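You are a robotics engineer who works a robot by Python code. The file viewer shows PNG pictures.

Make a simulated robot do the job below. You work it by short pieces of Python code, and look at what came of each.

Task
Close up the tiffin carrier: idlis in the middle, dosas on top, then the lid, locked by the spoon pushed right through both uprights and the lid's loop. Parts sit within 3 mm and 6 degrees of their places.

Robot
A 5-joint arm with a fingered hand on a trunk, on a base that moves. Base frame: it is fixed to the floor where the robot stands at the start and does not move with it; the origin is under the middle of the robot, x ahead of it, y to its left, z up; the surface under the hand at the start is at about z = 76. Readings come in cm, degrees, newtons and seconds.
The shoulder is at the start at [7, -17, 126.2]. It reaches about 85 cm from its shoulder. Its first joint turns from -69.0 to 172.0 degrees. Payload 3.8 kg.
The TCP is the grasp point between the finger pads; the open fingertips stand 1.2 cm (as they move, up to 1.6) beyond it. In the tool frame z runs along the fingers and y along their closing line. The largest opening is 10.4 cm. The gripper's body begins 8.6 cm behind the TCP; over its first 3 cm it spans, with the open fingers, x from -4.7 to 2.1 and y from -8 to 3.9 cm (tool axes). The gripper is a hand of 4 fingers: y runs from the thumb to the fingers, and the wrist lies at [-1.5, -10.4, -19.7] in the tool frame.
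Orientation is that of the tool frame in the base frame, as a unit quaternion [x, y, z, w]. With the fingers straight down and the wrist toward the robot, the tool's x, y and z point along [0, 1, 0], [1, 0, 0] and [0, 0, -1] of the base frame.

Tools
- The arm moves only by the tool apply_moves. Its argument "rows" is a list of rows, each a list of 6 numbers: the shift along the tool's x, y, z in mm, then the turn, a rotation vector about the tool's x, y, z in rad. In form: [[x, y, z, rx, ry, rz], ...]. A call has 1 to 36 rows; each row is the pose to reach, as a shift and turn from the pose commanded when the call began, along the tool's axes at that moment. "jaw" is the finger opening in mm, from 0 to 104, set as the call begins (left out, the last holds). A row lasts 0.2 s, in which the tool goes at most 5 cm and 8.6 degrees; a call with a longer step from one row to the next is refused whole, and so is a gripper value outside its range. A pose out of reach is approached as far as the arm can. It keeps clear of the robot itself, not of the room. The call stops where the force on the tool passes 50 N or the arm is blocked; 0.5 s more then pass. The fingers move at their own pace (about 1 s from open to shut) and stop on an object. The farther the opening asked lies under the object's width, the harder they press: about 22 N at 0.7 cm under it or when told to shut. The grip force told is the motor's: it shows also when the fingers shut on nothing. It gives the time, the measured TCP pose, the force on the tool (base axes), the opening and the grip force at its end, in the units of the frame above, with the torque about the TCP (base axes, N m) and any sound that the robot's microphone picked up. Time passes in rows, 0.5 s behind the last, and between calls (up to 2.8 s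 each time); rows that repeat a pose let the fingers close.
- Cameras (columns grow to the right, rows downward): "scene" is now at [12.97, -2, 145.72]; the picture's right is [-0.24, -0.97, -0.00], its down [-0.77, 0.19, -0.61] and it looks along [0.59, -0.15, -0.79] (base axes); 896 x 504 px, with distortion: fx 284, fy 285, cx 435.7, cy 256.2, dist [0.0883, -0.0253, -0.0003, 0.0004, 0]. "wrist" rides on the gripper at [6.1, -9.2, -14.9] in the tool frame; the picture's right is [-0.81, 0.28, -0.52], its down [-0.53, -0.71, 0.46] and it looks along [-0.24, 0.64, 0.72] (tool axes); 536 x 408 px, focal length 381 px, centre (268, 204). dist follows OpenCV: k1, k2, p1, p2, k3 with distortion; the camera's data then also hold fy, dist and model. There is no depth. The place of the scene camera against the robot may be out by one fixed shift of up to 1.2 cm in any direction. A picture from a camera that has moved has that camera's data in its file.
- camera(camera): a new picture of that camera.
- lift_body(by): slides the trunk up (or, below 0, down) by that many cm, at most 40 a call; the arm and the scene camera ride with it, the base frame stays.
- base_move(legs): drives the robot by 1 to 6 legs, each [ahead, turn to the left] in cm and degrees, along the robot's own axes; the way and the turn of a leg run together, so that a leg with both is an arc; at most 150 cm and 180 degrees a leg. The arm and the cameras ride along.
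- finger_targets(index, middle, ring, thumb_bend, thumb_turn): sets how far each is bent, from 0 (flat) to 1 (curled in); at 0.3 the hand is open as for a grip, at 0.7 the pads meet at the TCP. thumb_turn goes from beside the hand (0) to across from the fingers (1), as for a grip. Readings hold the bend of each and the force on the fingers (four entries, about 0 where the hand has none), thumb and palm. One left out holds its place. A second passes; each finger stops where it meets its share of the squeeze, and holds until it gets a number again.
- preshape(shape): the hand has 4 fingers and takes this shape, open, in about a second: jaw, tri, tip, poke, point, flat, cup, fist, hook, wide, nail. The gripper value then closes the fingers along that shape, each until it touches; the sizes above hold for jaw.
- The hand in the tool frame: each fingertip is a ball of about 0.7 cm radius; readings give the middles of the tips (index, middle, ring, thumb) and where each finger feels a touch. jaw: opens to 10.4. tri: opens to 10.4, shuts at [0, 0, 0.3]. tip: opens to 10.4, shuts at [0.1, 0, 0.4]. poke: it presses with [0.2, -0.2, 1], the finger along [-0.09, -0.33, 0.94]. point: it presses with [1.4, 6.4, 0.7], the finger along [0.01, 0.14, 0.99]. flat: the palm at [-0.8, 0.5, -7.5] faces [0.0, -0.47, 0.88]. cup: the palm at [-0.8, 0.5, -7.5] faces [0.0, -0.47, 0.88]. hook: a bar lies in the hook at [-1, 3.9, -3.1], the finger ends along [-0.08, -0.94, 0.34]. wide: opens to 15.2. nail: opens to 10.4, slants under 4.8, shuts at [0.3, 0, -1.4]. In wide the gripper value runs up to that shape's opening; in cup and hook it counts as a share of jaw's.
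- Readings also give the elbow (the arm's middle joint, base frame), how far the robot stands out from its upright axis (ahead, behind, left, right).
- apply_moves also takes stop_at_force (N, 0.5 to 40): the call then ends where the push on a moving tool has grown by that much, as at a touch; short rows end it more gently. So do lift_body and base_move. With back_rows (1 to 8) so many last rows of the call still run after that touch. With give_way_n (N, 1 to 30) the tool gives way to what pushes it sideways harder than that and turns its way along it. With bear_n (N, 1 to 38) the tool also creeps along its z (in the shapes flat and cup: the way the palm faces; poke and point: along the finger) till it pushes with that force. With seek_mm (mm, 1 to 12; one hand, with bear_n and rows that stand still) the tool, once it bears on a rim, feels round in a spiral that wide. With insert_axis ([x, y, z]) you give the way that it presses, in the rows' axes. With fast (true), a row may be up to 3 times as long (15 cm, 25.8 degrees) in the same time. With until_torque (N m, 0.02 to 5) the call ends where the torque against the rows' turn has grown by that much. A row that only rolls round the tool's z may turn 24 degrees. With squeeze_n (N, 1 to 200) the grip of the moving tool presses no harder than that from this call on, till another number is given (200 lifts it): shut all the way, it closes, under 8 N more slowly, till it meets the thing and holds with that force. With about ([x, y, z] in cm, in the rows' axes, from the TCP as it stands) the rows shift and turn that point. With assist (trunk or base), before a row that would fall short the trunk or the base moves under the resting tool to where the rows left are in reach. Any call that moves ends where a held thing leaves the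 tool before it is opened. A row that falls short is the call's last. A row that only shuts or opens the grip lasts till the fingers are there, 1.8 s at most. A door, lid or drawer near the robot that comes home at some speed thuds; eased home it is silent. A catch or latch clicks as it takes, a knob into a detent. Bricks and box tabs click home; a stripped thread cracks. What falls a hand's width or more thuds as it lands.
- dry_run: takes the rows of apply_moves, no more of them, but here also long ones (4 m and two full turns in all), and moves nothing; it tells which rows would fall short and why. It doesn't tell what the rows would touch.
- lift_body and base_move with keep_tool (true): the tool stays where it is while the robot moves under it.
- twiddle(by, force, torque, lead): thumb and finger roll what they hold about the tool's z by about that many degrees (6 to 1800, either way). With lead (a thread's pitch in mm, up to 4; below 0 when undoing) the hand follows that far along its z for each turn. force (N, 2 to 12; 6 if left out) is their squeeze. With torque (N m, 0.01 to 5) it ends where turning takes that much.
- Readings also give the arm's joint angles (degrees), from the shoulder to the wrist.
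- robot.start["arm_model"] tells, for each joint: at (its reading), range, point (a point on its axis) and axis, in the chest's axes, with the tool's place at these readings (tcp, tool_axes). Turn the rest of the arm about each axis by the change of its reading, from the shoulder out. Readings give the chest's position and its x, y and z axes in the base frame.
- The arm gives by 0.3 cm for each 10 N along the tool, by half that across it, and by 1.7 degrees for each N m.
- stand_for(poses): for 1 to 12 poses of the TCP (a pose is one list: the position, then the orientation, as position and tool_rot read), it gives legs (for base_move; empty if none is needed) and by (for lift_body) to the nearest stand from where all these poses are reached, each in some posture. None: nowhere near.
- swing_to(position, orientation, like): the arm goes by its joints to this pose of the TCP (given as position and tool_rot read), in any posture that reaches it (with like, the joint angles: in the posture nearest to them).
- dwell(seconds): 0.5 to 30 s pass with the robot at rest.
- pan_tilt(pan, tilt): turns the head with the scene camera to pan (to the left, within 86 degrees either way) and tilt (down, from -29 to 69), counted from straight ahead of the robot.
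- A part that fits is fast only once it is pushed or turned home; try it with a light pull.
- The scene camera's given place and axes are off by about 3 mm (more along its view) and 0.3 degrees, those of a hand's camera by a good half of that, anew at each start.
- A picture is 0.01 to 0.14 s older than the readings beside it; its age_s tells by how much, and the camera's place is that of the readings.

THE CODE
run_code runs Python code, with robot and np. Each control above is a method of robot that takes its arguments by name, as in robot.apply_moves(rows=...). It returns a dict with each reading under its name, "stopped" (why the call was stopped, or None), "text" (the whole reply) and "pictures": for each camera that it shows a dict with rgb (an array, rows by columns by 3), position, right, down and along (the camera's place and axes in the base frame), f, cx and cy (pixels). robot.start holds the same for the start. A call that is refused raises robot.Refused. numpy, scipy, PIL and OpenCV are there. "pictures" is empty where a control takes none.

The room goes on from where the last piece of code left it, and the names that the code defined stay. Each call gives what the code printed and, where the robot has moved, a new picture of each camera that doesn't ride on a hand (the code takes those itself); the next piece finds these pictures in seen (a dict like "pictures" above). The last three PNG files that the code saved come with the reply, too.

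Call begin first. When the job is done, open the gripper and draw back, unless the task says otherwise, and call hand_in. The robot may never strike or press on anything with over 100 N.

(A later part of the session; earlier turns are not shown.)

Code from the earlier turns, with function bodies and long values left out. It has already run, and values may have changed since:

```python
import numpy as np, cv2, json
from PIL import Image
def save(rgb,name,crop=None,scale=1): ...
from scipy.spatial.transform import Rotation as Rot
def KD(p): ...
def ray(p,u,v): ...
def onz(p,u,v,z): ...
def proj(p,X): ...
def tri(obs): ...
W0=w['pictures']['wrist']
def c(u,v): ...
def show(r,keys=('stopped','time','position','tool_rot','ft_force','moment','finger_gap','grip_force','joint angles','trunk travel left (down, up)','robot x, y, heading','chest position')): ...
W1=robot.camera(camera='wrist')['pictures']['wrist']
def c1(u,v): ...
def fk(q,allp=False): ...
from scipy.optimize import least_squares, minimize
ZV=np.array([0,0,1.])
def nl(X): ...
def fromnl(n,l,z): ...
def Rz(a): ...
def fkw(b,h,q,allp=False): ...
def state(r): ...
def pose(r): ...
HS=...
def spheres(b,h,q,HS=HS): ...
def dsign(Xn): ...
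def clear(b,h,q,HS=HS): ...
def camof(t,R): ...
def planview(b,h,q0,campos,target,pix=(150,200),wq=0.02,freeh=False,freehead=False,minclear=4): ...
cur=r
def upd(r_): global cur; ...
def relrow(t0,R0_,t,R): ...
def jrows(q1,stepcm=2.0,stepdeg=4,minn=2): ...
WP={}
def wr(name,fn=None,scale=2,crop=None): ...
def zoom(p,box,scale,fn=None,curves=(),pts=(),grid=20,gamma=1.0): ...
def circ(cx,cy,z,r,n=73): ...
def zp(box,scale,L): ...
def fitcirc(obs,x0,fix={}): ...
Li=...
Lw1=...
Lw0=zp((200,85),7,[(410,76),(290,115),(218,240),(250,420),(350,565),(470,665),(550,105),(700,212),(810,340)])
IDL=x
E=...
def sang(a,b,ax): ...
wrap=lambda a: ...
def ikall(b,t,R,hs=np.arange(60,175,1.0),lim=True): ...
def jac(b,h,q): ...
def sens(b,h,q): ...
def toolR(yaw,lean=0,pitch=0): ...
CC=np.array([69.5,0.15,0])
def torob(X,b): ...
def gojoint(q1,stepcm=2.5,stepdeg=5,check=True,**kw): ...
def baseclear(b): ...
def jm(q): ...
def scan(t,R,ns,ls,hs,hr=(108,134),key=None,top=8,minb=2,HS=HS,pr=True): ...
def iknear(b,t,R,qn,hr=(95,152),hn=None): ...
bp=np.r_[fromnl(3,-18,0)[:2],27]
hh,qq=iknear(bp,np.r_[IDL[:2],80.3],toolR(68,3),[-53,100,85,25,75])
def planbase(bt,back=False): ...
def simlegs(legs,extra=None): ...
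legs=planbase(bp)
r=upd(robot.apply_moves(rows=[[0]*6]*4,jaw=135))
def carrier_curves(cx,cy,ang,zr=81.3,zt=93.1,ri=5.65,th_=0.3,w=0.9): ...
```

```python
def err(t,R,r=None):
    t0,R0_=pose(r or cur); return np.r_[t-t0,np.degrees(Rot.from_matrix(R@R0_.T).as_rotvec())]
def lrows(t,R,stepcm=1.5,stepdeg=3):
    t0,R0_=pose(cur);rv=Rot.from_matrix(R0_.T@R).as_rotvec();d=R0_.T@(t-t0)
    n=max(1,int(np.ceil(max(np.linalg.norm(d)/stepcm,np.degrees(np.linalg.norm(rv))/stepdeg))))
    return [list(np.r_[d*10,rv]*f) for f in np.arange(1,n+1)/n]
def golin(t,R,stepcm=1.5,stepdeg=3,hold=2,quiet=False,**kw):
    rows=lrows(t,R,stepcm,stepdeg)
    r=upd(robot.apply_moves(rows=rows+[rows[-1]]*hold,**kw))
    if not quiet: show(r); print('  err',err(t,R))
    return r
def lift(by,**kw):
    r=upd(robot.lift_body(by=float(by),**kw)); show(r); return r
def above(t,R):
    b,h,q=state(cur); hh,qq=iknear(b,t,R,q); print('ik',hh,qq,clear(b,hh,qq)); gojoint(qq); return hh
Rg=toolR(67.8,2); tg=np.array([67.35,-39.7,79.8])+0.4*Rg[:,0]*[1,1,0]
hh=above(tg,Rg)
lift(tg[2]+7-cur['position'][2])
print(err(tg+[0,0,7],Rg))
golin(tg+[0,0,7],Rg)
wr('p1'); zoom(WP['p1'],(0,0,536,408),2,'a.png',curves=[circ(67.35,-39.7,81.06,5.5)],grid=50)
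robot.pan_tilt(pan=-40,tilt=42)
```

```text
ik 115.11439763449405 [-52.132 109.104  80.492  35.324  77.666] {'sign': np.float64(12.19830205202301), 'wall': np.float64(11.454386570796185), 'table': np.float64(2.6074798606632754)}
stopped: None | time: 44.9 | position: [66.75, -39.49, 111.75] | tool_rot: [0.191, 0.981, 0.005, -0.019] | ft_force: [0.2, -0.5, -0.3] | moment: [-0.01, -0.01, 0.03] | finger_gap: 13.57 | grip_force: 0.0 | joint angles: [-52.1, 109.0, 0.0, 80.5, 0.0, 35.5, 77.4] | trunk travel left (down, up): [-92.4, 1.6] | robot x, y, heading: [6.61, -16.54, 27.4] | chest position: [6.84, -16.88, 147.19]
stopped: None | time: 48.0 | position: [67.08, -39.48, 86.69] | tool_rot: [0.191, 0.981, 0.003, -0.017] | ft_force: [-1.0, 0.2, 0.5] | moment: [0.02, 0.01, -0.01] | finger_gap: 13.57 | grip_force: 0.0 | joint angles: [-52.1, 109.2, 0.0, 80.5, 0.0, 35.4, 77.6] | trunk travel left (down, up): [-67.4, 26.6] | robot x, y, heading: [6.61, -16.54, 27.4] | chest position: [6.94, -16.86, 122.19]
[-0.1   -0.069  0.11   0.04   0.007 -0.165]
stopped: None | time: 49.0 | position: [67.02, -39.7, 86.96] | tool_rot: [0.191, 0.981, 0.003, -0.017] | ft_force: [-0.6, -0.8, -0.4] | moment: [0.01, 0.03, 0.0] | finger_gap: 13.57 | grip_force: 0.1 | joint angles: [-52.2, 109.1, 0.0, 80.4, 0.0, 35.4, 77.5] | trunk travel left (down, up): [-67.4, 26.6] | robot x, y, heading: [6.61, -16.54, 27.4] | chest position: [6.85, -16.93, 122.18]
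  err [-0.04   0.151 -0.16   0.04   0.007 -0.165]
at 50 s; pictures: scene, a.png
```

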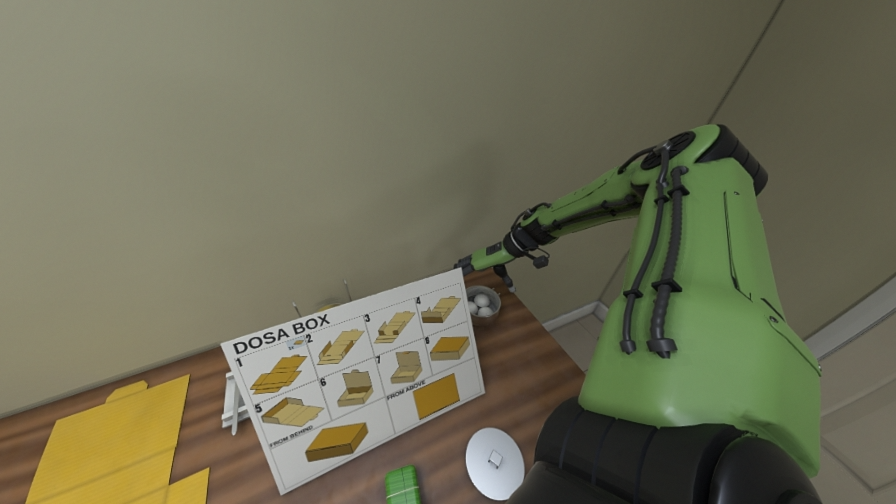

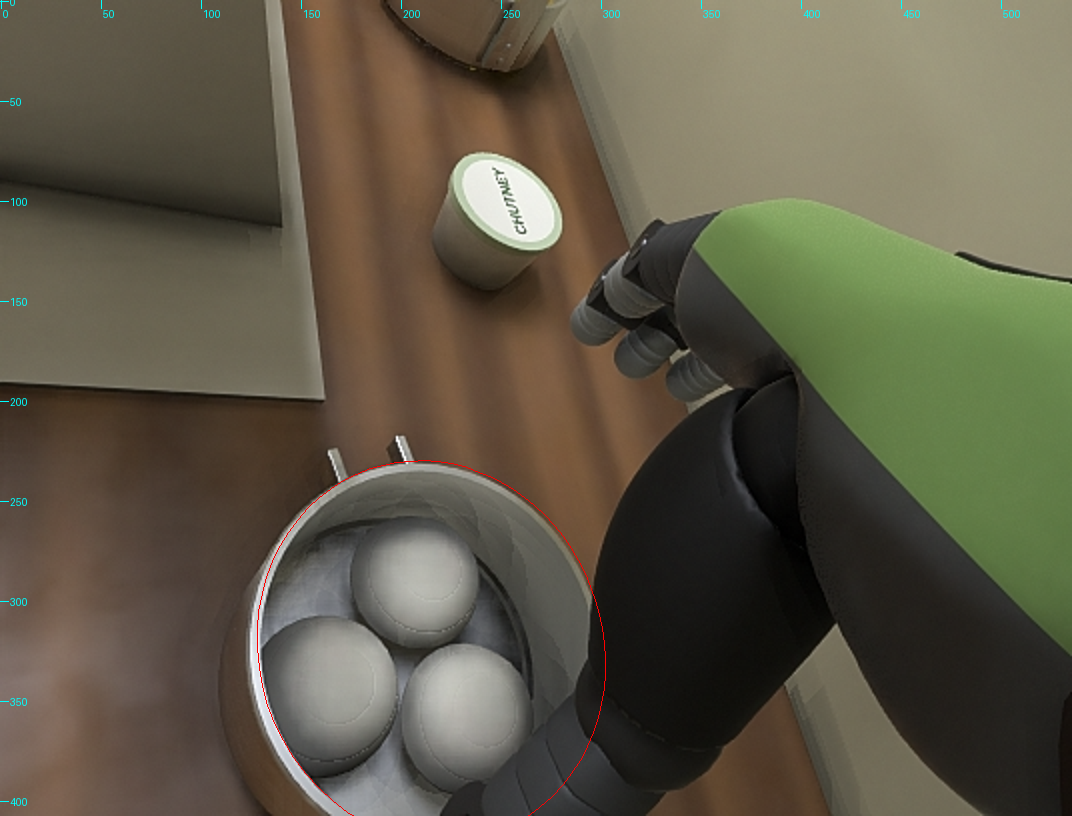

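```python
from scipy.ndimage import map_coordinates, gaussian_filter
zoom(WP['p1'],(100,205,310,408),5,'a.png')
Lp1=zp((0,0),2,[(415,463),(330,487),(275,540),(252,640),(262,720),(315,810),(490,480),(550,525),(592,595)])
print(fitcirc([(WP['p1'],Lp1)],[67,-40,81,5.5],{2:81.06}), fitcirc([(WP['p1'],Lp1)],[67,-40,81,5.5],{3:5.5}))
print(fitcirc([(WP['p1'],Lp1),(WP['v0'],Li),(W1,Lw1),(W0,Lw0)],[67,-40,81,5.5]))
golin(pose(cur)[0]+[-0.12,0.05,0],pose(cur)[1])
lift(-4,stop_at_force=4)
wr('p2'); zoom(WP['p2'],(0,0,536,408),2,'b.png',curves=[circ(67.35,-39.7,81.06,5.5)],grid=50)
```

```text
(array([ 67.238, -39.898,  81.06 ,   5.597]), np.float64(0.053260808860160866)) (array([ 67.08 , -40.004,  81.427,   5.5  ]), np.float64(0.05233169744668335))
(array([ 67.393, -39.711,  81.013,   5.609]), np.float64(0.10547736113322119))
stopped: None | time: 51.0 | position: [66.84, -39.51, 86.78] | tool_rot: [0.191, 0.981, 0.003, -0.017] | ft_force: [0.2, -0.3, 0.2] | moment: [0.0, 0.02, 0.01] | finger_gap: 13.57 | grip_force: 0.0 | joint angles: [-52.2, 109.0, 0.0, 80.5, 0.0, 35.5, 77.4] | trunk travel left (down, up): [-67.4, 26.6] | robot x, y, heading: [6.61, -16.54, 27.4] | chest position: [6.85, -16.93, 122.18]
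  err [ 0.06 -0.14  0.18  0.    0.    0.  ]
stopped: None | time: 54.0 | position: [66.9, -39.58, 82.85] | tool_rot: [0.191, 0.981, 0.003, -0.017] | ft_force: [-0.6, 0.4, 0.0] | moment: [0.0, 0.01, 0.05] | finger_gap: 13.57 | grip_force: 0.0 | joint angles: [-52.3, 109.0, 0.0, 80.6, 0.0, 35.3, 77.3] | trunk travel left (down, up): [-63.4, 30.6] | robot x, y, heading: [6.61, -16.54, 27.4] | chest position: [6.79, -16.86, 118.25]
at 54 s; pictures: scene, a.png, b.png
```

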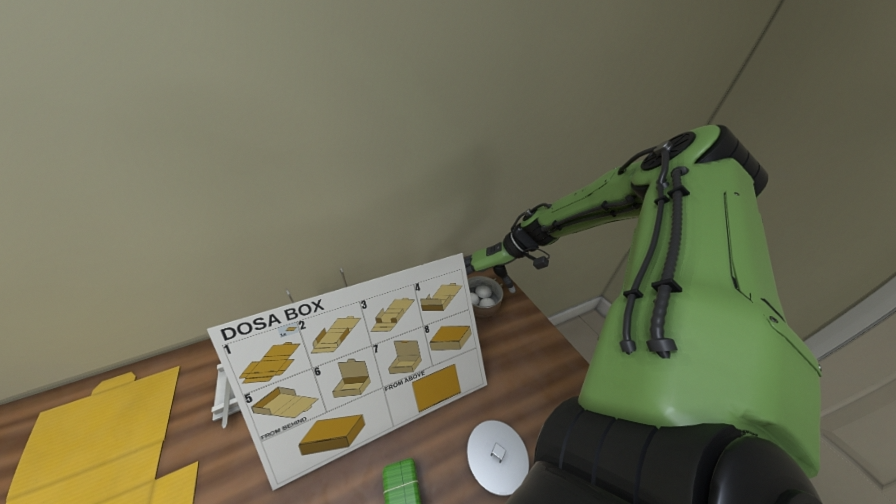

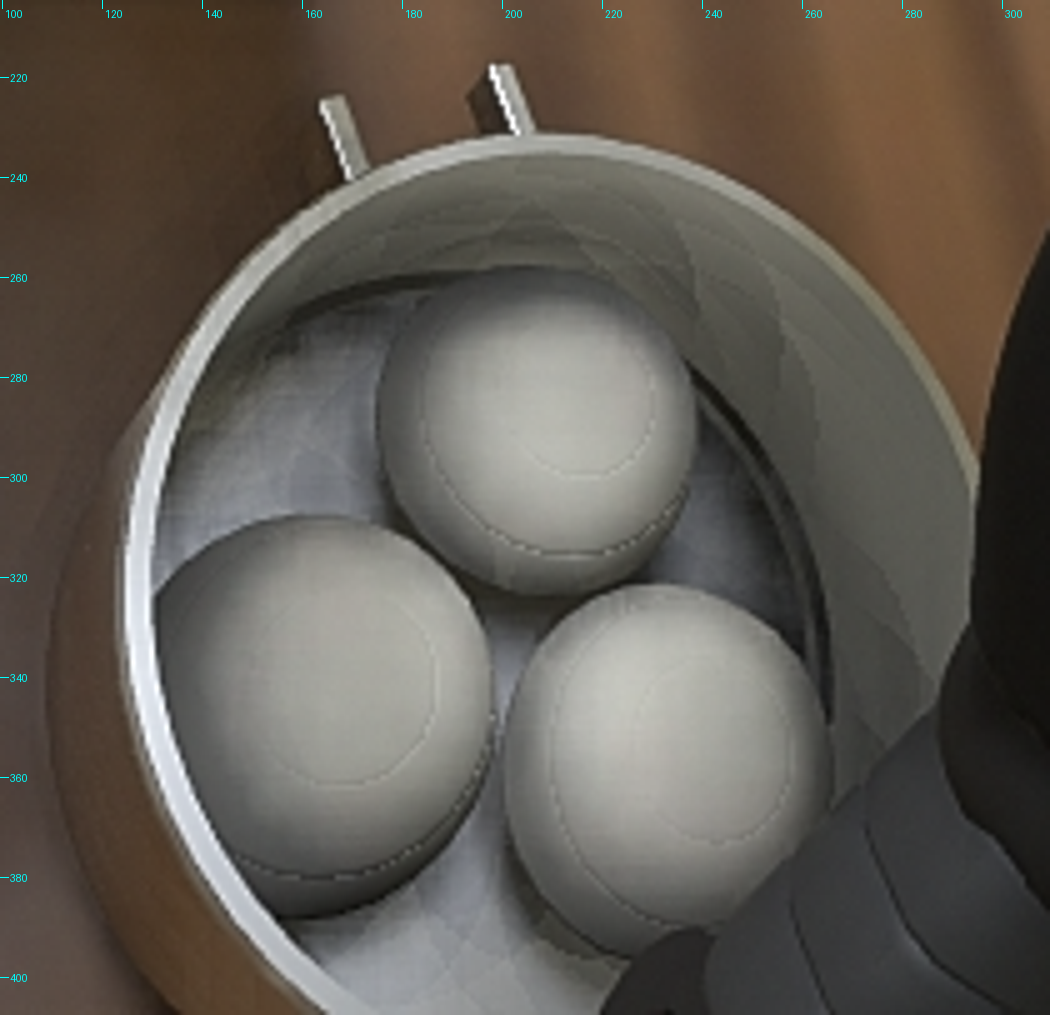

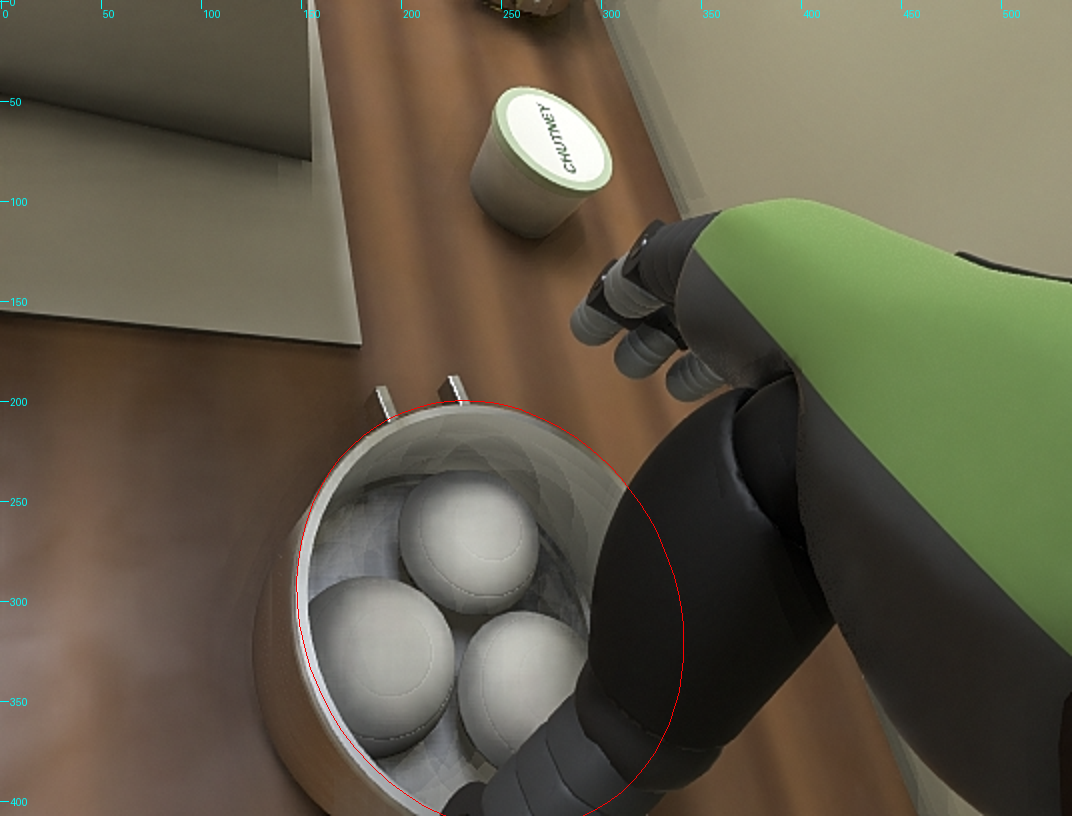

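```python
def fing(r): print({k:r.get(k) for k in r if k in('finger_gap','grip_force','finger forces','fingertips','bend') or 'touch' in k or 'sound' in k})
lift(-3.15,stop_at_force=4)
wr('p3')
r=upd(robot.apply_moves(rows=[[0]*6]*4,jaw=120)); fing(r)
r=upd(robot.apply_moves(rows=[[0]*6]*8,jaw=90,squeeze_n=7)); show(r); fing(r)
r=upd(robot.apply_moves(rows=[[0]*6]*5,jaw=90,squeeze_n=16)); show(r); print(r['text'])
wr('p4'); zoom(WP['p4'],(0,0,536,408),2,'b.png',curves=[circ(67.35,-39.7,81.06,5.5)],grid=50)
```

```text
stopped: None | time: 56.5 | position: [66.88, -39.64, 79.71] | tool_rot: [0.191, 0.981, 0.003, -0.017] | ft_force: [-0.3, -0.2, 0.0] | moment: [0.01, -0.02, -0.03] | finger_gap: 13.57 | grip_force: 0.0 | joint angles: [-52.2, 109.1, 0.0, 80.5, 0.0, 35.4, 77.4] | trunk travel left (down, up): [-60.3, 33.7] | robot x, y, heading: [6.61, -16.54, 27.4] | chest position: [6.9, -16.87, 115.09]
{'finger_gap': 11.86, 'grip_force': 0.1, 'bend': [0.26, 0.26, 0.25, 0.08, 0.98], 'finger forces': [0.0, 0.1, 0.0, 0.1, 0.0, 0.1], 'fingertips': [[0.66, 6.73, -0.22], [-1.04, 6.71, -0.01], [-2.77, 6.77, -0.54], [0.05, -6.79, -0.3]]}
stopped: None | time: 60.3 | position: [66.93, -39.67, 79.53] | tool_rot: [0.191, 0.982, 0.006, -0.017] | ft_force: [-0.4, -1.1, 2.0] | moment: [0.05, -0.05, 0.02] | finger_gap: 10.93 | grip_force: 6.5 | joint angles: [-52.1, 108.9, 0.0, 80.5, 0.0, 35.5, 77.3] | trunk travel left (down, up): [-60.3, 33.7] | robot x, y, heading: [6.61, -16.54, 27.4] | chest position: [6.85, -16.88, 115.1]
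{'finger_gap': 10.93, 'grip_force': 6.5, 'bend': [0.28, 0.29, 0.32, 0.38, 0.97], 'finger forces': [6.8, 1.6, 1.7, 0.1, 11.7, 0.1], 'fingertips': [[0.55, 6.3, 0.0], [-1.1, 6.14, 0.28], [-2.66, 5.78, 0.06], [0.0, -5.95, 0.2]], 'touch': [[0.6, 5.4, -1.33], [-0.97, 5.61, 0.37], [-2.49, 5.28, -0.02], [-0.03, -5.28, -1.28]]}
stopped: None | time: 61.5 | position: [66.89, -39.64, 79.74] | tool_rot: [0.191, 0.982, 0.005, -0.017] | ft_force: [-1.8, -1.8, 4.1] | moment: [-0.02, 0.04, -0.01] | finger_gap: 9.98 | grip_force: 15.6 | joint angles: [-52.1, 109.1, 0.0, 80.4, 0.0, 35.6, 77.5] | trunk travel left (down, up): [-60.3, 33.7] | robot x, y, heading: [6.61, -16.54, 27.4] | chest position: [6.78, -16.83, 114.87]
time: 61.5
position: [66.89, -39.64, 79.74]
tool_rot: [0.191, 0.982, 0.005, -0.017]
ft_force: [-1.8, -1.8, 4.1]
mean force: [-0.7, -1.17, 2.16]
moment: [-0.02, 0.04, -0.01]
finger_gap: 9.98
grip_force: 15.6
shape: wide
bend: [0.28, 0.29, 0.31, 0.36, 0.97]
finger forces: [12.8, 5.7, 4.1, 0.0, 25.6, 0.0]
fingertips: [[0.66, 6.39, 0.06], [-1.1, 6.14, 0.28], [-2.86, 5.77, -0.05], [0.16, -5.97, 0.11]]
touch: [[0.63, 5.54, -1.22], [-1.19, 5.75, 0.31], [-2.61, 5.29, -0.08], [0.13, -5.16, -1.24]]
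joint angles: [-52.1, 109.1, 0.0, 80.4, 0.0, 35.6, 77.5]
elbow: [45.18, -52.42, 119.36]
joints allow a turn about the tool's z of: [0.0, 0.0]
trunk travel left (down, up): [-60.3, 33.7]
robot x, y, heading: [6.61, -16.54, 27.4]
stands out: [50.5, 27.2, 30.9, 62.1]
chest position: [6.78, -16.83, 114.87]
chest axes: [[0.8879, 0.4601, 0.0006], [-0.4601, 0.8879, 0.0001], [-0.0005, -0.0003, 1.0]]
head pan, tilt: [-39.9, 42.1]
at 62 s; pictures: scene, b.png
```

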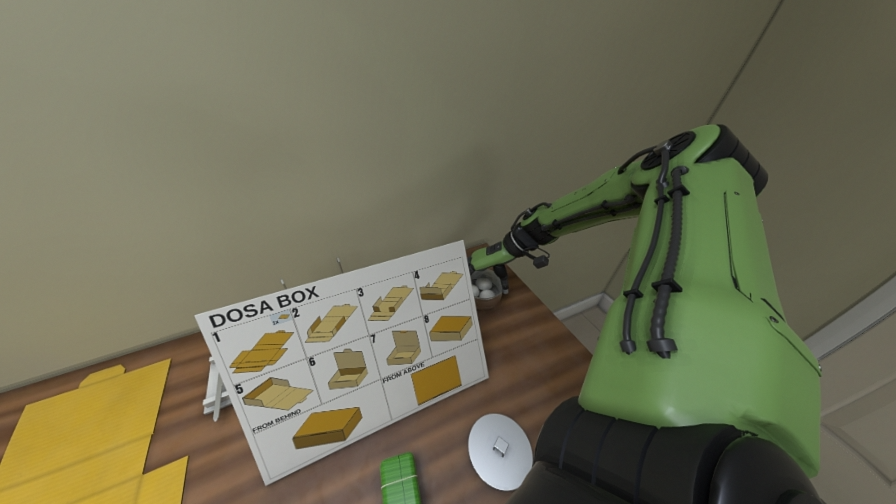

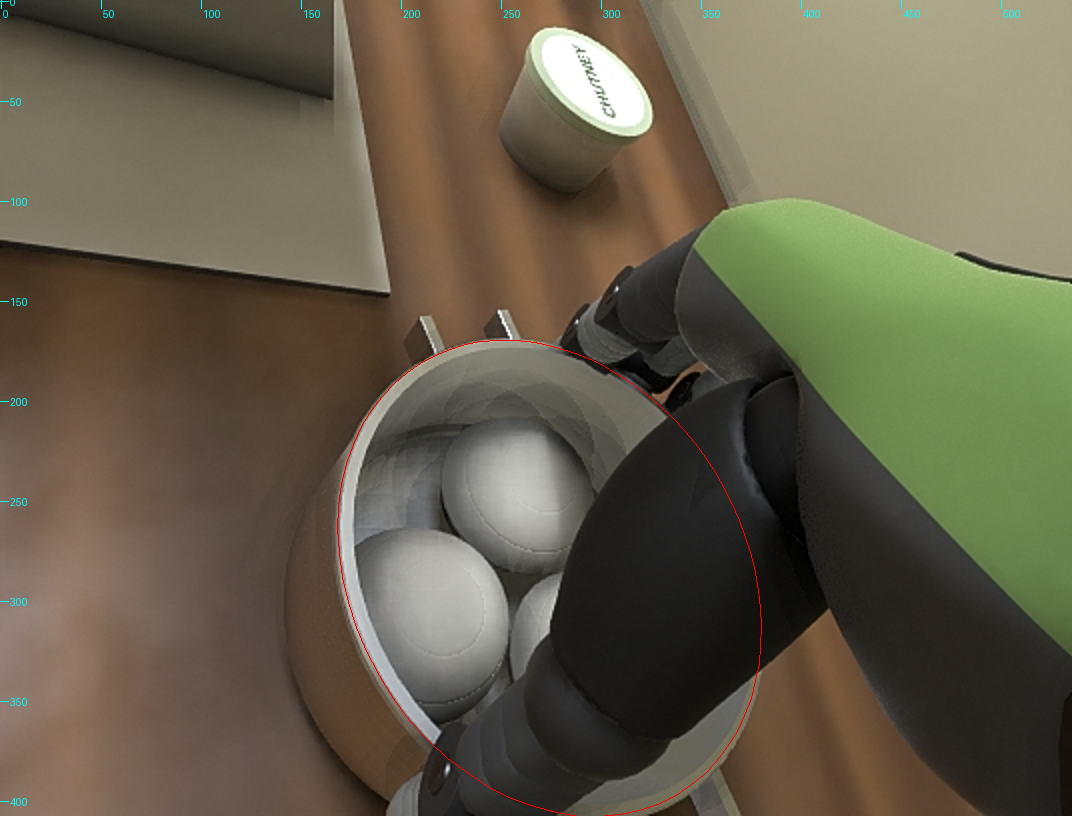

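```python
lift(3); r=upd(robot.dwell(seconds=1)); fing(r); print(r['ft_force'],r.get('mean force'))
wr('p5')
a=np.hstack([np.array(zoom(WP[k],(130,140,400,408),2.6)) for k in('p4','p5')]); Image.fromarray(a).save('a.png')
```

```text
stopped: None | time: 62.6 | position: [66.88, -39.54, 82.63] | tool_rot: [0.191, 0.981, 0.004, -0.018] | ft_force: [0.4, -0.1, -2.2] | moment: [0.0, 0.03, 0.02] | finger_gap: 9.99 | grip_force: 16.5 | joint angles: [-52.2, 109.1, 0.0, 80.6, 0.0, 35.3, 77.4] | trunk travel left (down, up): [-63.3, 30.7] | robot x, y, heading: [6.61, -16.54, 27.4] | chest position: [6.94, -17.03, 118.05]
{'finger_gap': 10.0, 'grip_force': 15.8, 'bend': [0.29, 0.29, 0.31, 0.36, 0.97], 'finger forces': [11.8, 5.5, 4.2, 0.0, 20.5, 0.1], 'fingertips': [[0.59, 6.18, 0.08], [-1.1, 6.14, 0.28], [-2.8, 5.78, 0.1], [-0.13, -6.01, 0.08]], 'touch': [[0.6, 5.49, -1.1], [-0.99, 5.64, 0.31], [-2.58, 5.33, 0.09], [-0.05, -5.15, -1.18]]}
[0.2, 0.7, -1.8] [0.29, -0.29, -2.0]
at 64 s; pictures: scene, a.png
```

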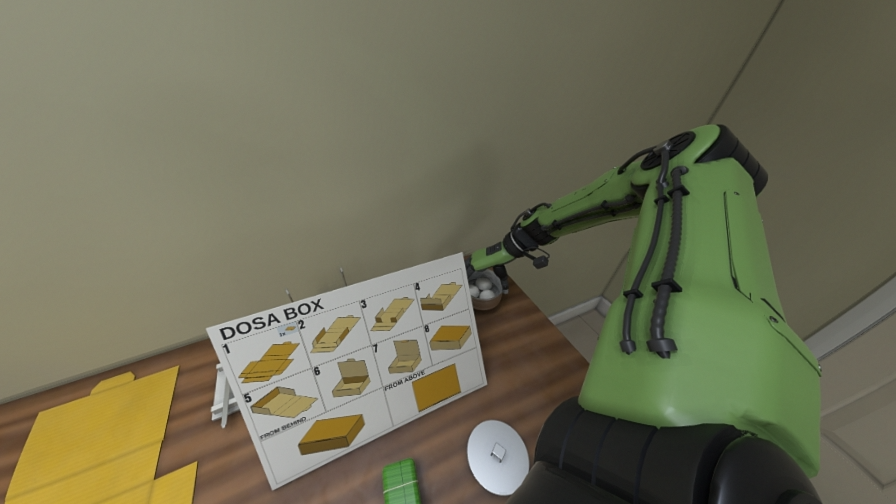

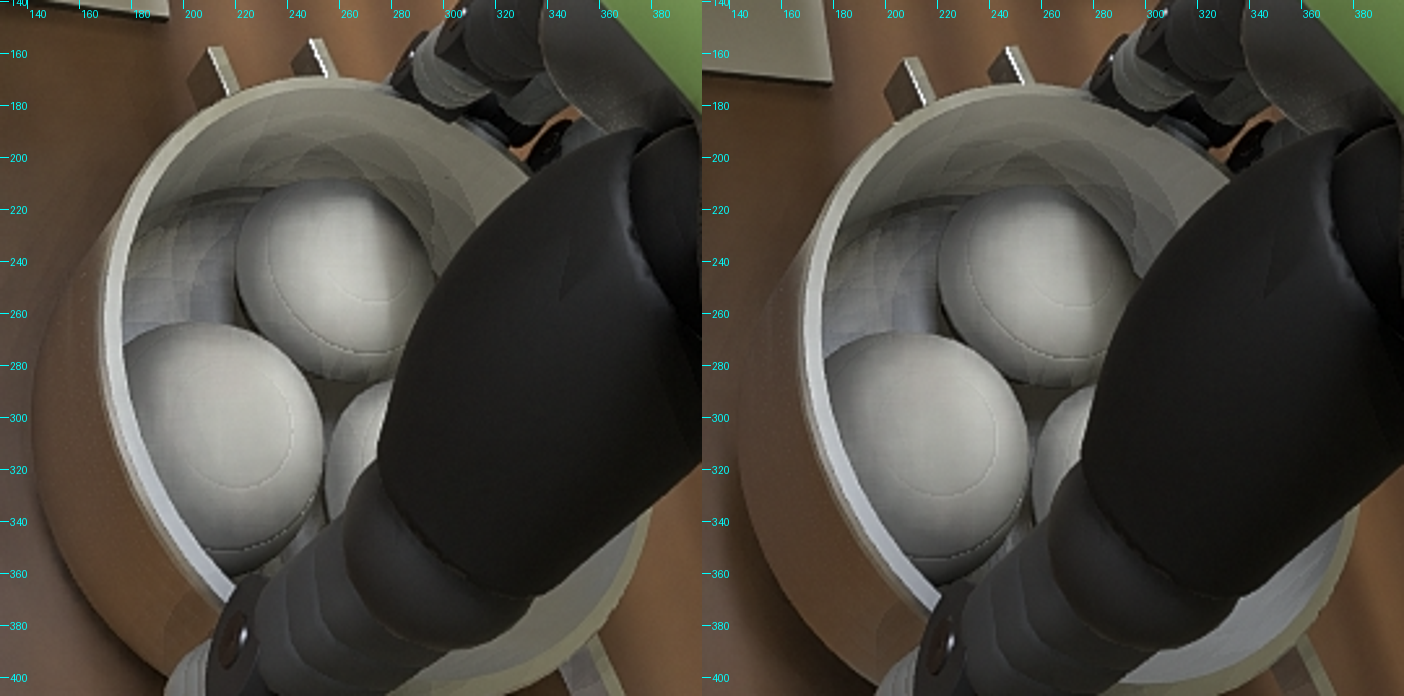

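```python
lift(27)
TIN=np.array([[-.4+4.2*np.cos(a),4.2*np.sin(a),z,1.5] for a in np.arange(0,6.28,.52) for z in (0,2.4)])
b,h,q=state(cur)
Rp=toolR(65,2); tp=CC+[0,0,84.4]+0.4*Rp[:,0]*[1,1,0]
for hd in (58,62,66):
    b2=np.r_[b[:2],hd];h2,q2=iknear(b2,tp,Rp,q);print(hd,h2,q2,clear(b2,h2,q2),baseclear(b2),sens(b2,h2,q2))
b2=np.r_[b[:2],62];h2,q2=iknear(b2,tp,Rp,q)
print(simlegs([[0,62-b[2]]],TIN))
print(jrows(q2)[1])
for f in np.linspace(0,1,6): t_,R_=fkw(b,h,q+(q2-q)*f); print(nl(t_),np.degrees(np.arccos(-R_[2,2])))
```

```text
stopped: None | time: 67.2 | position: [66.94, -39.52, 109.61] | tool_rot: [0.194, 0.981, 0.007, -0.02] | ft_force: [0.1, 0.0, -1.7] | moment: [-0.04, 0.02, -0.02] | finger_gap: 9.92 | grip_force: 16.0 | joint angles: [-52.0, 108.9, 0.0, 80.5, 0.0, 35.6, 77.9] | trunk travel left (down, up): [-90.3, 3.7] | robot x, y, heading: [6.61, -16.54, 27.4] | chest position: [6.89, -16.98, 144.93]
58 119.67109068387339 [-50.695 114.528  97.652  -1.263 110.265] {'sign': np.float64(2.9351334217969383), 'wall': np.float64(1.7685648759860555), 'table': np.float64(7.206720865629023)} 7.06673588795465 (array([-0.409, -0.772,  1.   , -0.236, -0.049, -0.099]), np.float64(2.1086147818746617))
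62 122.74248639873032 [-52.056 106.946  95.647  -2.076 105.793] {'sign': np.float64(2.9355620123878188), 'wall': np.float64(1.767351543434583), 'table': np.float64(7.207677565002129)} 6.040038117168729 (array([-0.38 , -0.716,  1.   , -0.15 , -0.041, -0.067]), np.float64(2.0512945191129113))
66 125.55197957036353 [-52.804  99.494  93.1    -2.076 101.509] {'sign': np.float64(2.936050891128284), 'wall': np.float64(1.766157455431977), 'table': np.float64(7.208505679037785)} 5.050573247901019 (array([-0.372, -0.684,  1.   , -0.066, -0.052, -0.049]), np.float64(1.996289212965207))
(array([  6.89, -16.98,  62.  ]), {'sign': 5.5, 'wall': 2.5, 'table': 29.6, 'base': 6.0})
{'sign': np.float64(10.4), 'wall': np.float64(9.3), 'table': np.float64(29.4)}
[ 58.398 -51.32  109.662] 2.3855165655110713
[ 58.758 -50.993 108.756] 2.438889080176155
[ 59.069 -50.696 107.993] 2.4863261751391614
[ 59.331 -50.435 107.376] 2.3677761495997443
[ 59.541 -50.215 106.909] 2.1120490822511373
[ 59.698 -50.042 106.595] 1.9991730547230158
at 67 s; pictures: scene
```

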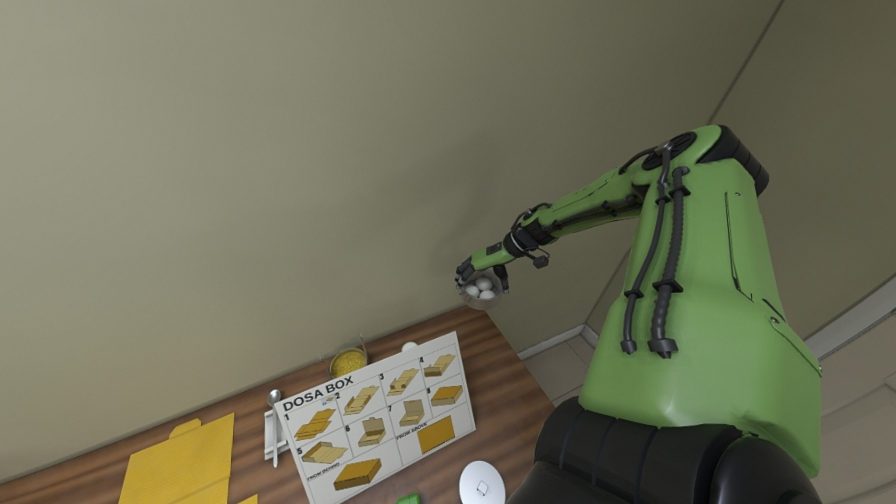

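```python
lift(2.5)
MV=np.array([np.cos(np.radians(21.7)),np.sin(np.radians(21.7)),0]); AV=np.array([-MV[1],MV[0],0])
h2,q2=iknear(b2,tp-2.0*MV,Rp,q); gojoint(q2,stepcm=1.5,stepdeg=3)
b,h,q=state(cur); print(simlegs([[0,62-b[2]]],TIN))
r=upd(robot.base_move(legs=[[0,20]])); show(r); fing(r)
r=upd(robot.base_move(legs=[[0,62-r['robot x, y, heading'][2]]])); show(r); fing(r)
robot.pan_tilt(pan=-48,tilt=42)
wr('q0'); zoom(WP['q0'],(0,0,536,408),2,'a.png',curves=carrier_curves(69.5,0.15,111.7),grid=50)
print(err(tp,Rp),clear(*state(cur)))
```

```text
stopped: None | time: 68.0 | position: [66.85, -39.56, 112.18] | tool_rot: [0.195, 0.981, 0.006, -0.019] | ft_force: [-0.3, 0.8, -1.7] | moment: [0.01, 0.02, -0.01] | finger_gap: 9.92 | grip_force: 16.4 | joint angles: [-52.1, 108.8, 0.0, 80.7, 0.0, 35.3, 77.7] | trunk travel left (down, up): [-92.8, 1.2] | robot x, y, heading: [6.61, -16.54, 27.4] | chest position: [6.91, -16.9, 147.58]
stopped: None | time: 71.3 | position: [66.04, -37.65, 108.0] | tool_rot: [0.496, 0.868, 0.008, -0.016] | ft_force: [0.0, -0.3, -2.0] | moment: [0.01, -0.02, 0.02] | finger_gap: 9.9 | grip_force: 16.6 | joint angles: [-52.2, 104.5, 0.0, 99.0, 0.0, -5.4, 103.2] | trunk travel left (down, up): [-92.8, 1.2] | robot x, y, heading: [6.61, -16.54, 27.4] | chest position: [6.89, -16.92, 147.64]
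(array([  6.89, -16.92,  62.  ]), {'sign': 3.4, 'wall': 3.2, 'table': 28.1, 'base': 6.0})
stopped: None | time: 73.2 | position: [69.55, -16.02, 108.1] | tool_rot: [0.338, 0.941, 0.007, -0.016] | ft_force: [0.0, 0.4, -1.5] | moment: [0.01, -0.01, 0.0] | finger_gap: 9.9 | grip_force: 16.5 | joint angles: [-52.1, 104.5, 0.0, 99.0, 0.0, -5.4, 103.2] | trunk travel left (down, up): [-92.8, 1.2] | robot x, y, heading: [6.96, -16.99, 47.4] | chest position: [6.93, -16.84, 147.5]
{'finger_gap': 9.9, 'grip_force': 16.5, 'bend': [0.29, 0.29, 0.32, 0.35, 0.97], 'finger forces': [11.1, 5.7, 4.4, 0.0, 20.3, 0.0], 'fingertips': [[0.65, 6.13, 0.06], [-1.1, 6.14, 0.28], [-2.64, 5.62, 0.09], [0.02, -5.92, 0.11]], 'touch': [[0.59, 5.48, -1.03], [-0.94, 5.61, 0.32], [-2.59, 5.36, 0.06], [0.06, -5.28, -1.21]]}
stopped: None | time: 74.9 | position: [67.43, -0.02, 108.03] | tool_rot: [0.215, 0.977, 0.004, -0.017] | ft_force: [-0.4, 0.0, -2.1] | moment: [0.02, 0.01, -0.01] | finger_gap: 9.9 | grip_force: 16.4 | joint angles: [-52.1, 104.6, 0.0, 99.0, 0.0, -5.4, 103.3] | trunk travel left (down, up): [-92.8, 1.2] | robot x, y, heading: [7.5, -16.59, 62.0] | chest position: [6.93, -16.83, 147.49]
{'finger_gap': 9.9, 'grip_force': 16.4, 'bend': [0.29, 0.29, 0.32, 0.35, 0.97], 'finger forces': [11.1, 5.6, 4.4, 0.1, 20.0, 0.0], 'fingertips': [[0.65, 6.13, 0.06], [-1.15, 5.95, 0.25], [-2.64, 5.62, 0.09], [0.02, -5.92, 0.11]], 'touch': [[0.58, 5.48, -0.99], [-1.04, 5.64, 0.3], [-2.54, 5.27, 0.05], [-0.02, -5.26, -1.19]]}
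[  1.708   0.339 -23.63   -0.026   0.012  -0.178] {'sign': np.float64(9.537101597779454), 'wall': np.float64(3.5671204035881887), 'table': np.float64(30.886912556983972)}
at 76 s; pictures: scene, a.png
```

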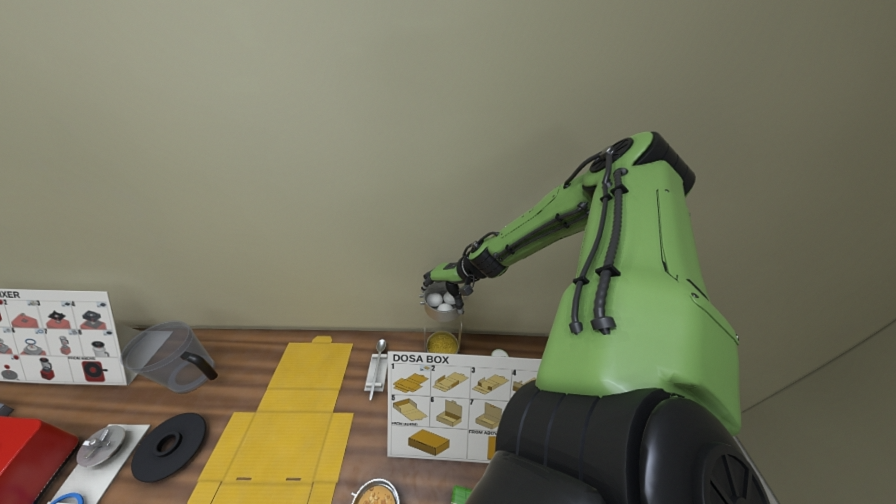

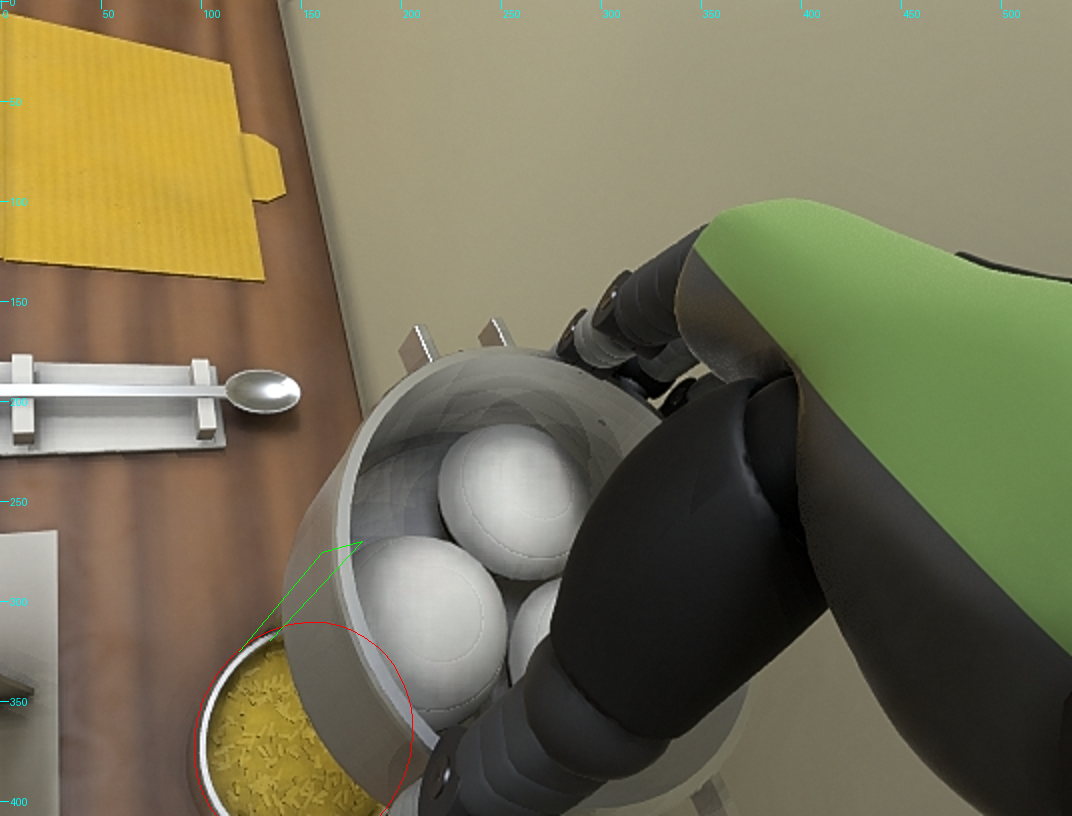

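```python
lift(-8.5)
wr('q1')
zoom(WP['p4'],(135,145,395,408),4,'a.png',gamma=.8)
zoom(WP['q1'],(135,145,395,408),4,'b.png',gamma=.8)
Ps=robot.camera(camera='scene')['pictures']['scene']
zoom(Ps,(400,270,490,360),10,'c.png',curves=carrier_curves(69.5,0.15,111.7)); fing(cur)
```

```text
stopped: None | time: 77.5 | position: [67.42, -0.08, 99.63] | tool_rot: [0.215, 0.977, 0.005, -0.017] | ft_force: [-0.2, 0.2, -1.9] | moment: [-0.03, 0.03, -0.01] | finger_gap: 9.86 | grip_force: 15.8 | joint angles: [-52.1, 104.6, 0.0, 99.0, 0.0, -5.4, 103.3] | trunk travel left (down, up): [-84.3, 9.7] | robot x, y, heading: [7.5, -16.59, 61.9] | chest position: [6.94, -16.81, 139.11]
{'finger_gap': 9.86, 'grip_force': 15.8, 'bend': [0.29, 0.29, 0.32, 0.35, 0.97], 'finger forces': [10.2, 6.1, 4.3, 0.1, 20.1, 0.0], 'fingertips': [[0.61, 6.16, 0.13], [-1.07, 5.96, 0.41], [-2.64, 5.62, 0.09], [0.02, -5.92, 0.11]], 'touch': [[0.64, 5.49, -1.04], [-0.99, 5.63, 0.34], [-2.62, 5.24, 0.17], [0.04, -5.24, -1.14]]}
at 78 s; pictures: scene, a.png, b.png, c.png
```

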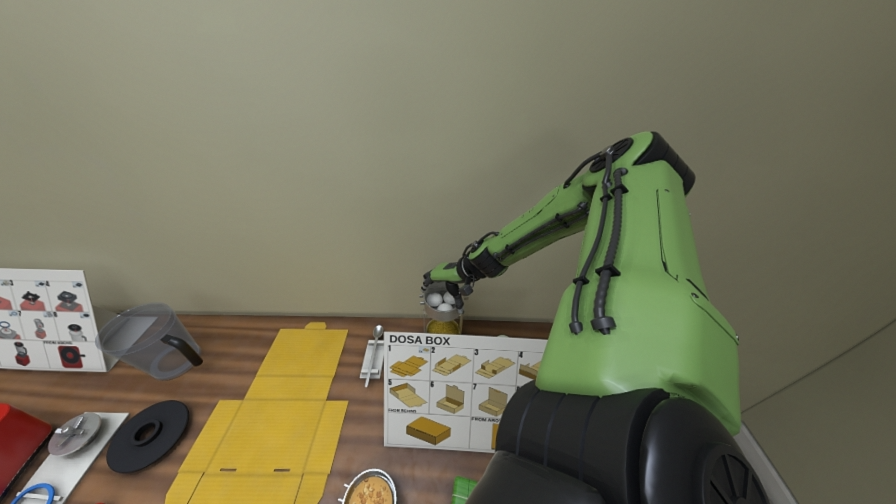

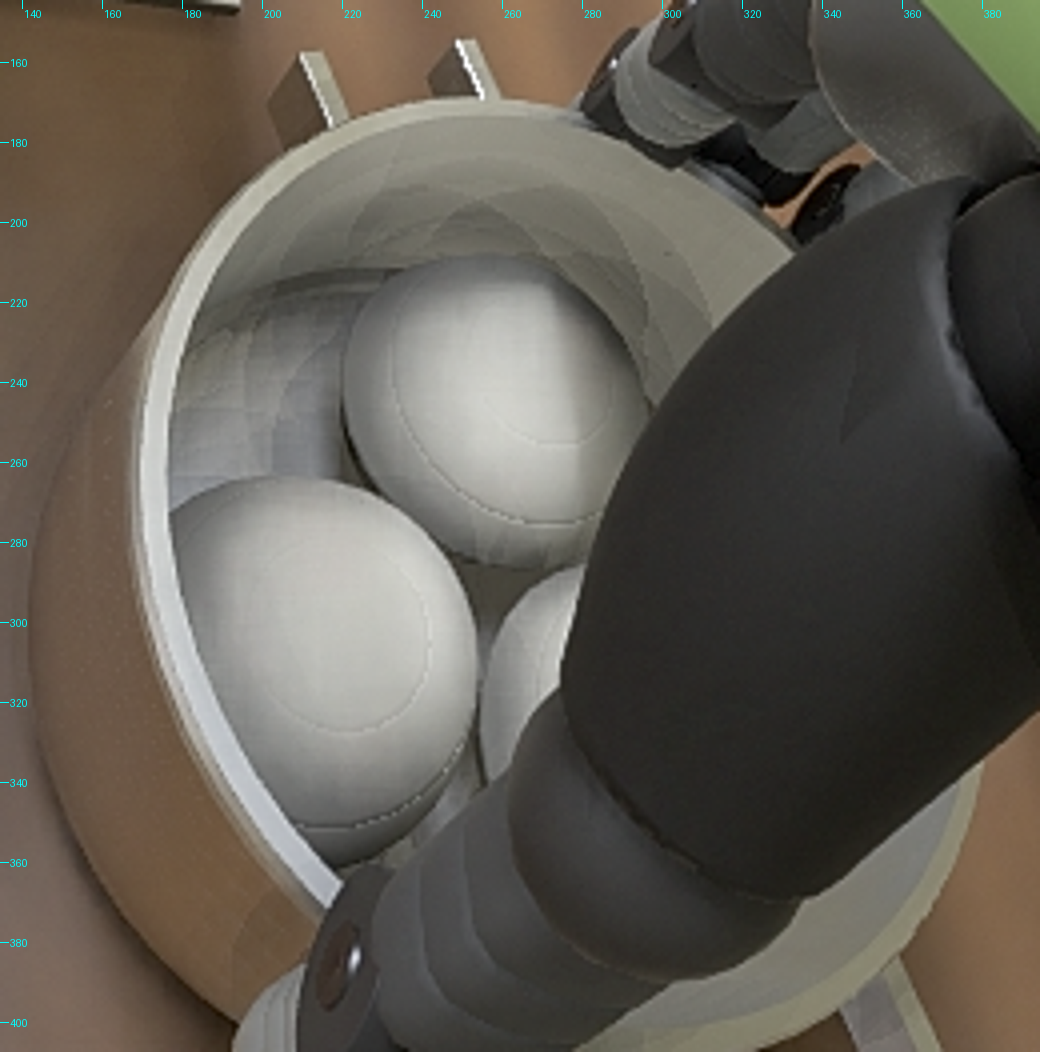

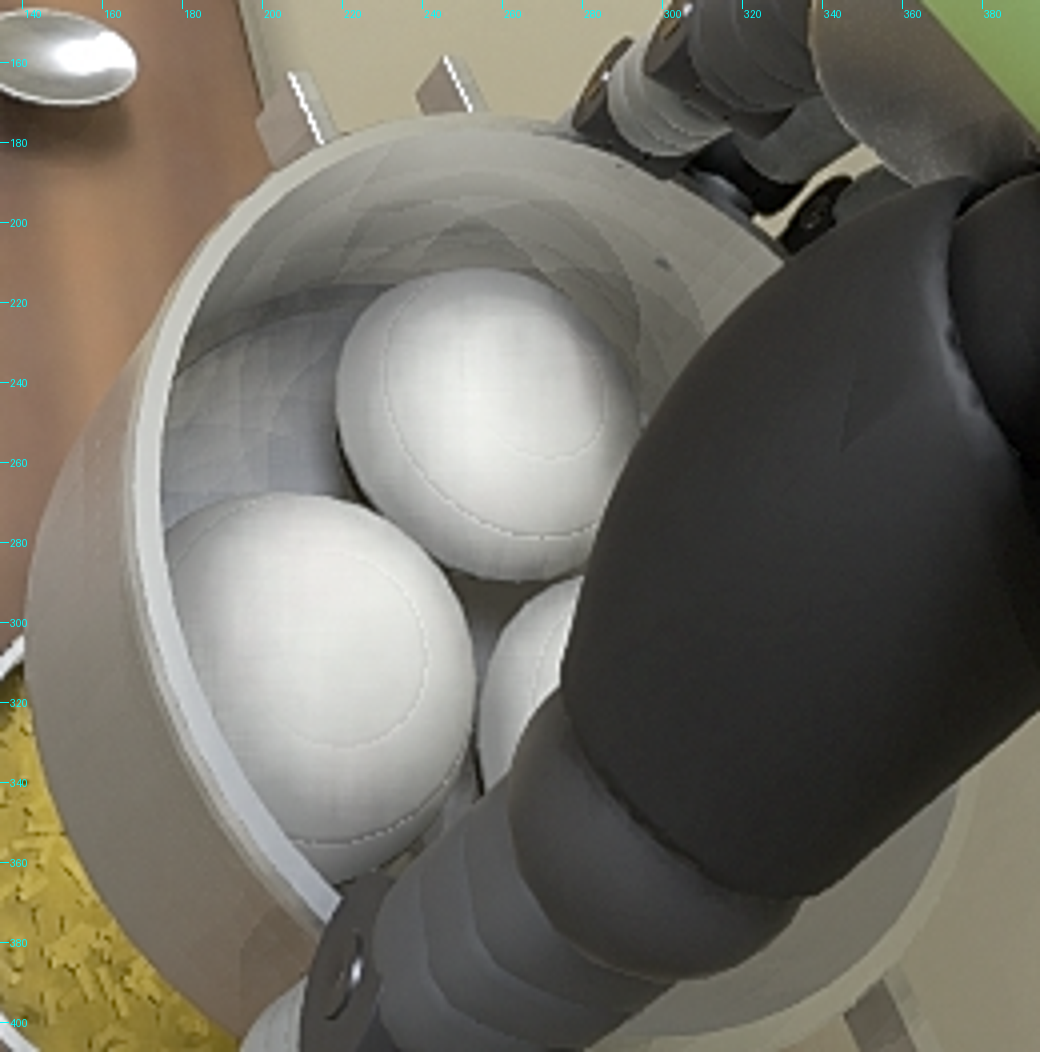

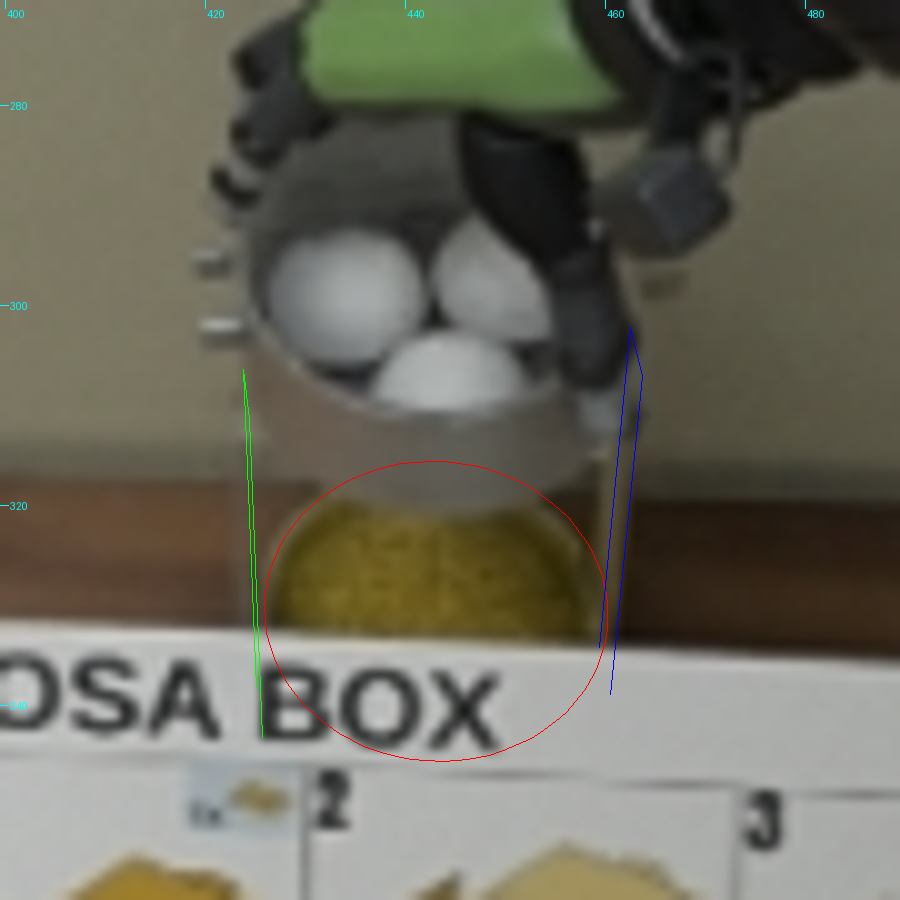

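```python
# average camera mounting over all pictures so far
def mount():
    A=[];Rr=[]
    for k,p in WP.items():
        if 'state' not in p: continue
        t,R=pose(p['state']);A.append(R.T@(p['position']-t));Rr.append(R.T@np.stack([p['right'],p['down'],p['along']],1))
    return np.mean(A,0),np.std(A,0),Rot.from_matrix(np.array(Rr)).mean().as_matrix()
CAMP,sd,CAMR=mount();print(CAMP,sd)
TC=camof(np.zeros(3),np.eye(3))   # camera in the tool frame
bx=(135,145)
D4=dict(out=zp(bx,4,[(470,97),(380,111),(290,150),(215,215),(160,320),(139,470),(165,650),(240,810),(318,905),(975,820),(930,915),(800,1020),(550,106)]),
 inn=zp(bx,4,[(440,113),(320,153),(235,240),(180,350),(168,490),(200,660),(275,810),(335,875)]),
 bot=zp(bx,4,[(28,620),(45,770),(110,900),(215,1015),(50,480)]),
 tips=zp(bx,4,[(301,53),(322,52),(456,40),(475,39)]),tipb=zp(bx,4,[(267,103),(427,79)]),
 rpr=zp(bx,4,[(900,957),(941,1050)]))
D1=dict(out=zp(bx,4,[(460,113),(370,128),(280,168),(210,235),(155,340),(134,490),(160,660),(240,825),(312,915),(968,830),(920,930),(790,1030),(540,121)]),
 inn=zp(bx,4,[(310,173),(228,255),(175,365),(161,500),(195,675),(275,830),(335,892),(955,790),(915,890),(800,990),(660,1035)]),
 bot=zp(bx,4,[(24,620),(42,780),(110,915),(215,1025),(45,490)]),
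 tips=zp(bx,4,[(288,72),(309,71),(444,57),(463,56)]),tipb=zp(bx,4,[(255,121),(415,96)]),
 rpr=zp(bx,4,[(897,965),(940,1050)]))
def tinres(D,cam,c,Rt,G):
    ro,ri,H,La,g,tk,dz,eh,rb=G; res=[]
    def hit(u,v,z):
        o,d=ray(cam,u,v);o=Rt.T@(o-c);d=Rt.T@d;return o+d*(z-o[2])/d[2]
    for k,z,rr,w in(('out',0,ro,1),('inn',0,ri,1),('bot',-H,rb,.7)):
        res+=[w*(np.hypot(*hit(u,v,z)[:2])-rr) for u,v in D.get(k,[])]
    # tin frame: x = m (away), y = a (left ear), z up
    for (u,v),mm in zip(D.get('tips',[]),(-g-tk,-g,g,g+tk)): res+=list(hit(u,v,-dz)[:2]-[mm,La])
    for (u,v),mm in zip(D.get('tipb',[]),(-g-tk,g)): res+=list(hit(u,v,-dz-eh)[:2]-[mm,La])
    for (u,v) in D.get('rpr',[]): res.append(hit(u,v,-dz)[0]-RS*(g+(tk if RS>0 else 0)))
    return np.array(res)
t4=np.array([66.895,-39.63,79.68]);R4=pose(WP['p4']['state'])[1];cam4=camof(t4,R4)
for u,v in D4['rpr']+D4['tips']: X=onz(cam4,u,v,80.8)-[67.35,-39.7,0];print(Rz(24.5).T@X)
RS=1
def f(x): return tinres(D4,cam4,np.r_[x[:2],81.06],Rz(x[2]),np.r_[x[3:11],x[3]])
o=least_squares(f,[67.35,-39.7,24.5,5.55,5.3,4.5,6.9,1.05,.3,.3,1.0]);print(o.x,np.sqrt(np.mean(o.fun**2)));print(o.fun)
```

```text
[  6.213  -9.167 -14.901] [0.114 0.06  0.071]
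[ 1.151 -5.613 80.8  ]
[ 1.104 -6.588 80.8  ]
[-1.256  6.533 80.8  ]
[-0.962  6.518 80.8  ]
[ 1.097  6.499 80.8  ]
[ 1.406  6.485 80.8  ]
[ 67.397 -39.701  23.208   5.559   5.299   4.433   6.622   1.07    0.297   0.417   1.015] 0.03189116697213398
[-0.017 -0.032  0.003  0.045  0.024 -0.019  0.006  0.026  0.019  0.031  0.019 -0.065 -0.035  0.039  0.044 -0.027 -0.002 -0.041 -0.017  0.022 -0.018 -0.032
  0.01  -0.003  0.023 -0.003  0.029 -0.001  0.03  -0.01  -0.03   0.018 -0.014  0.011 -0.06  -0.075  0.059  0.058  0.004 -0.021]
at 78 s; pictures: none, as the robot has not moved
```

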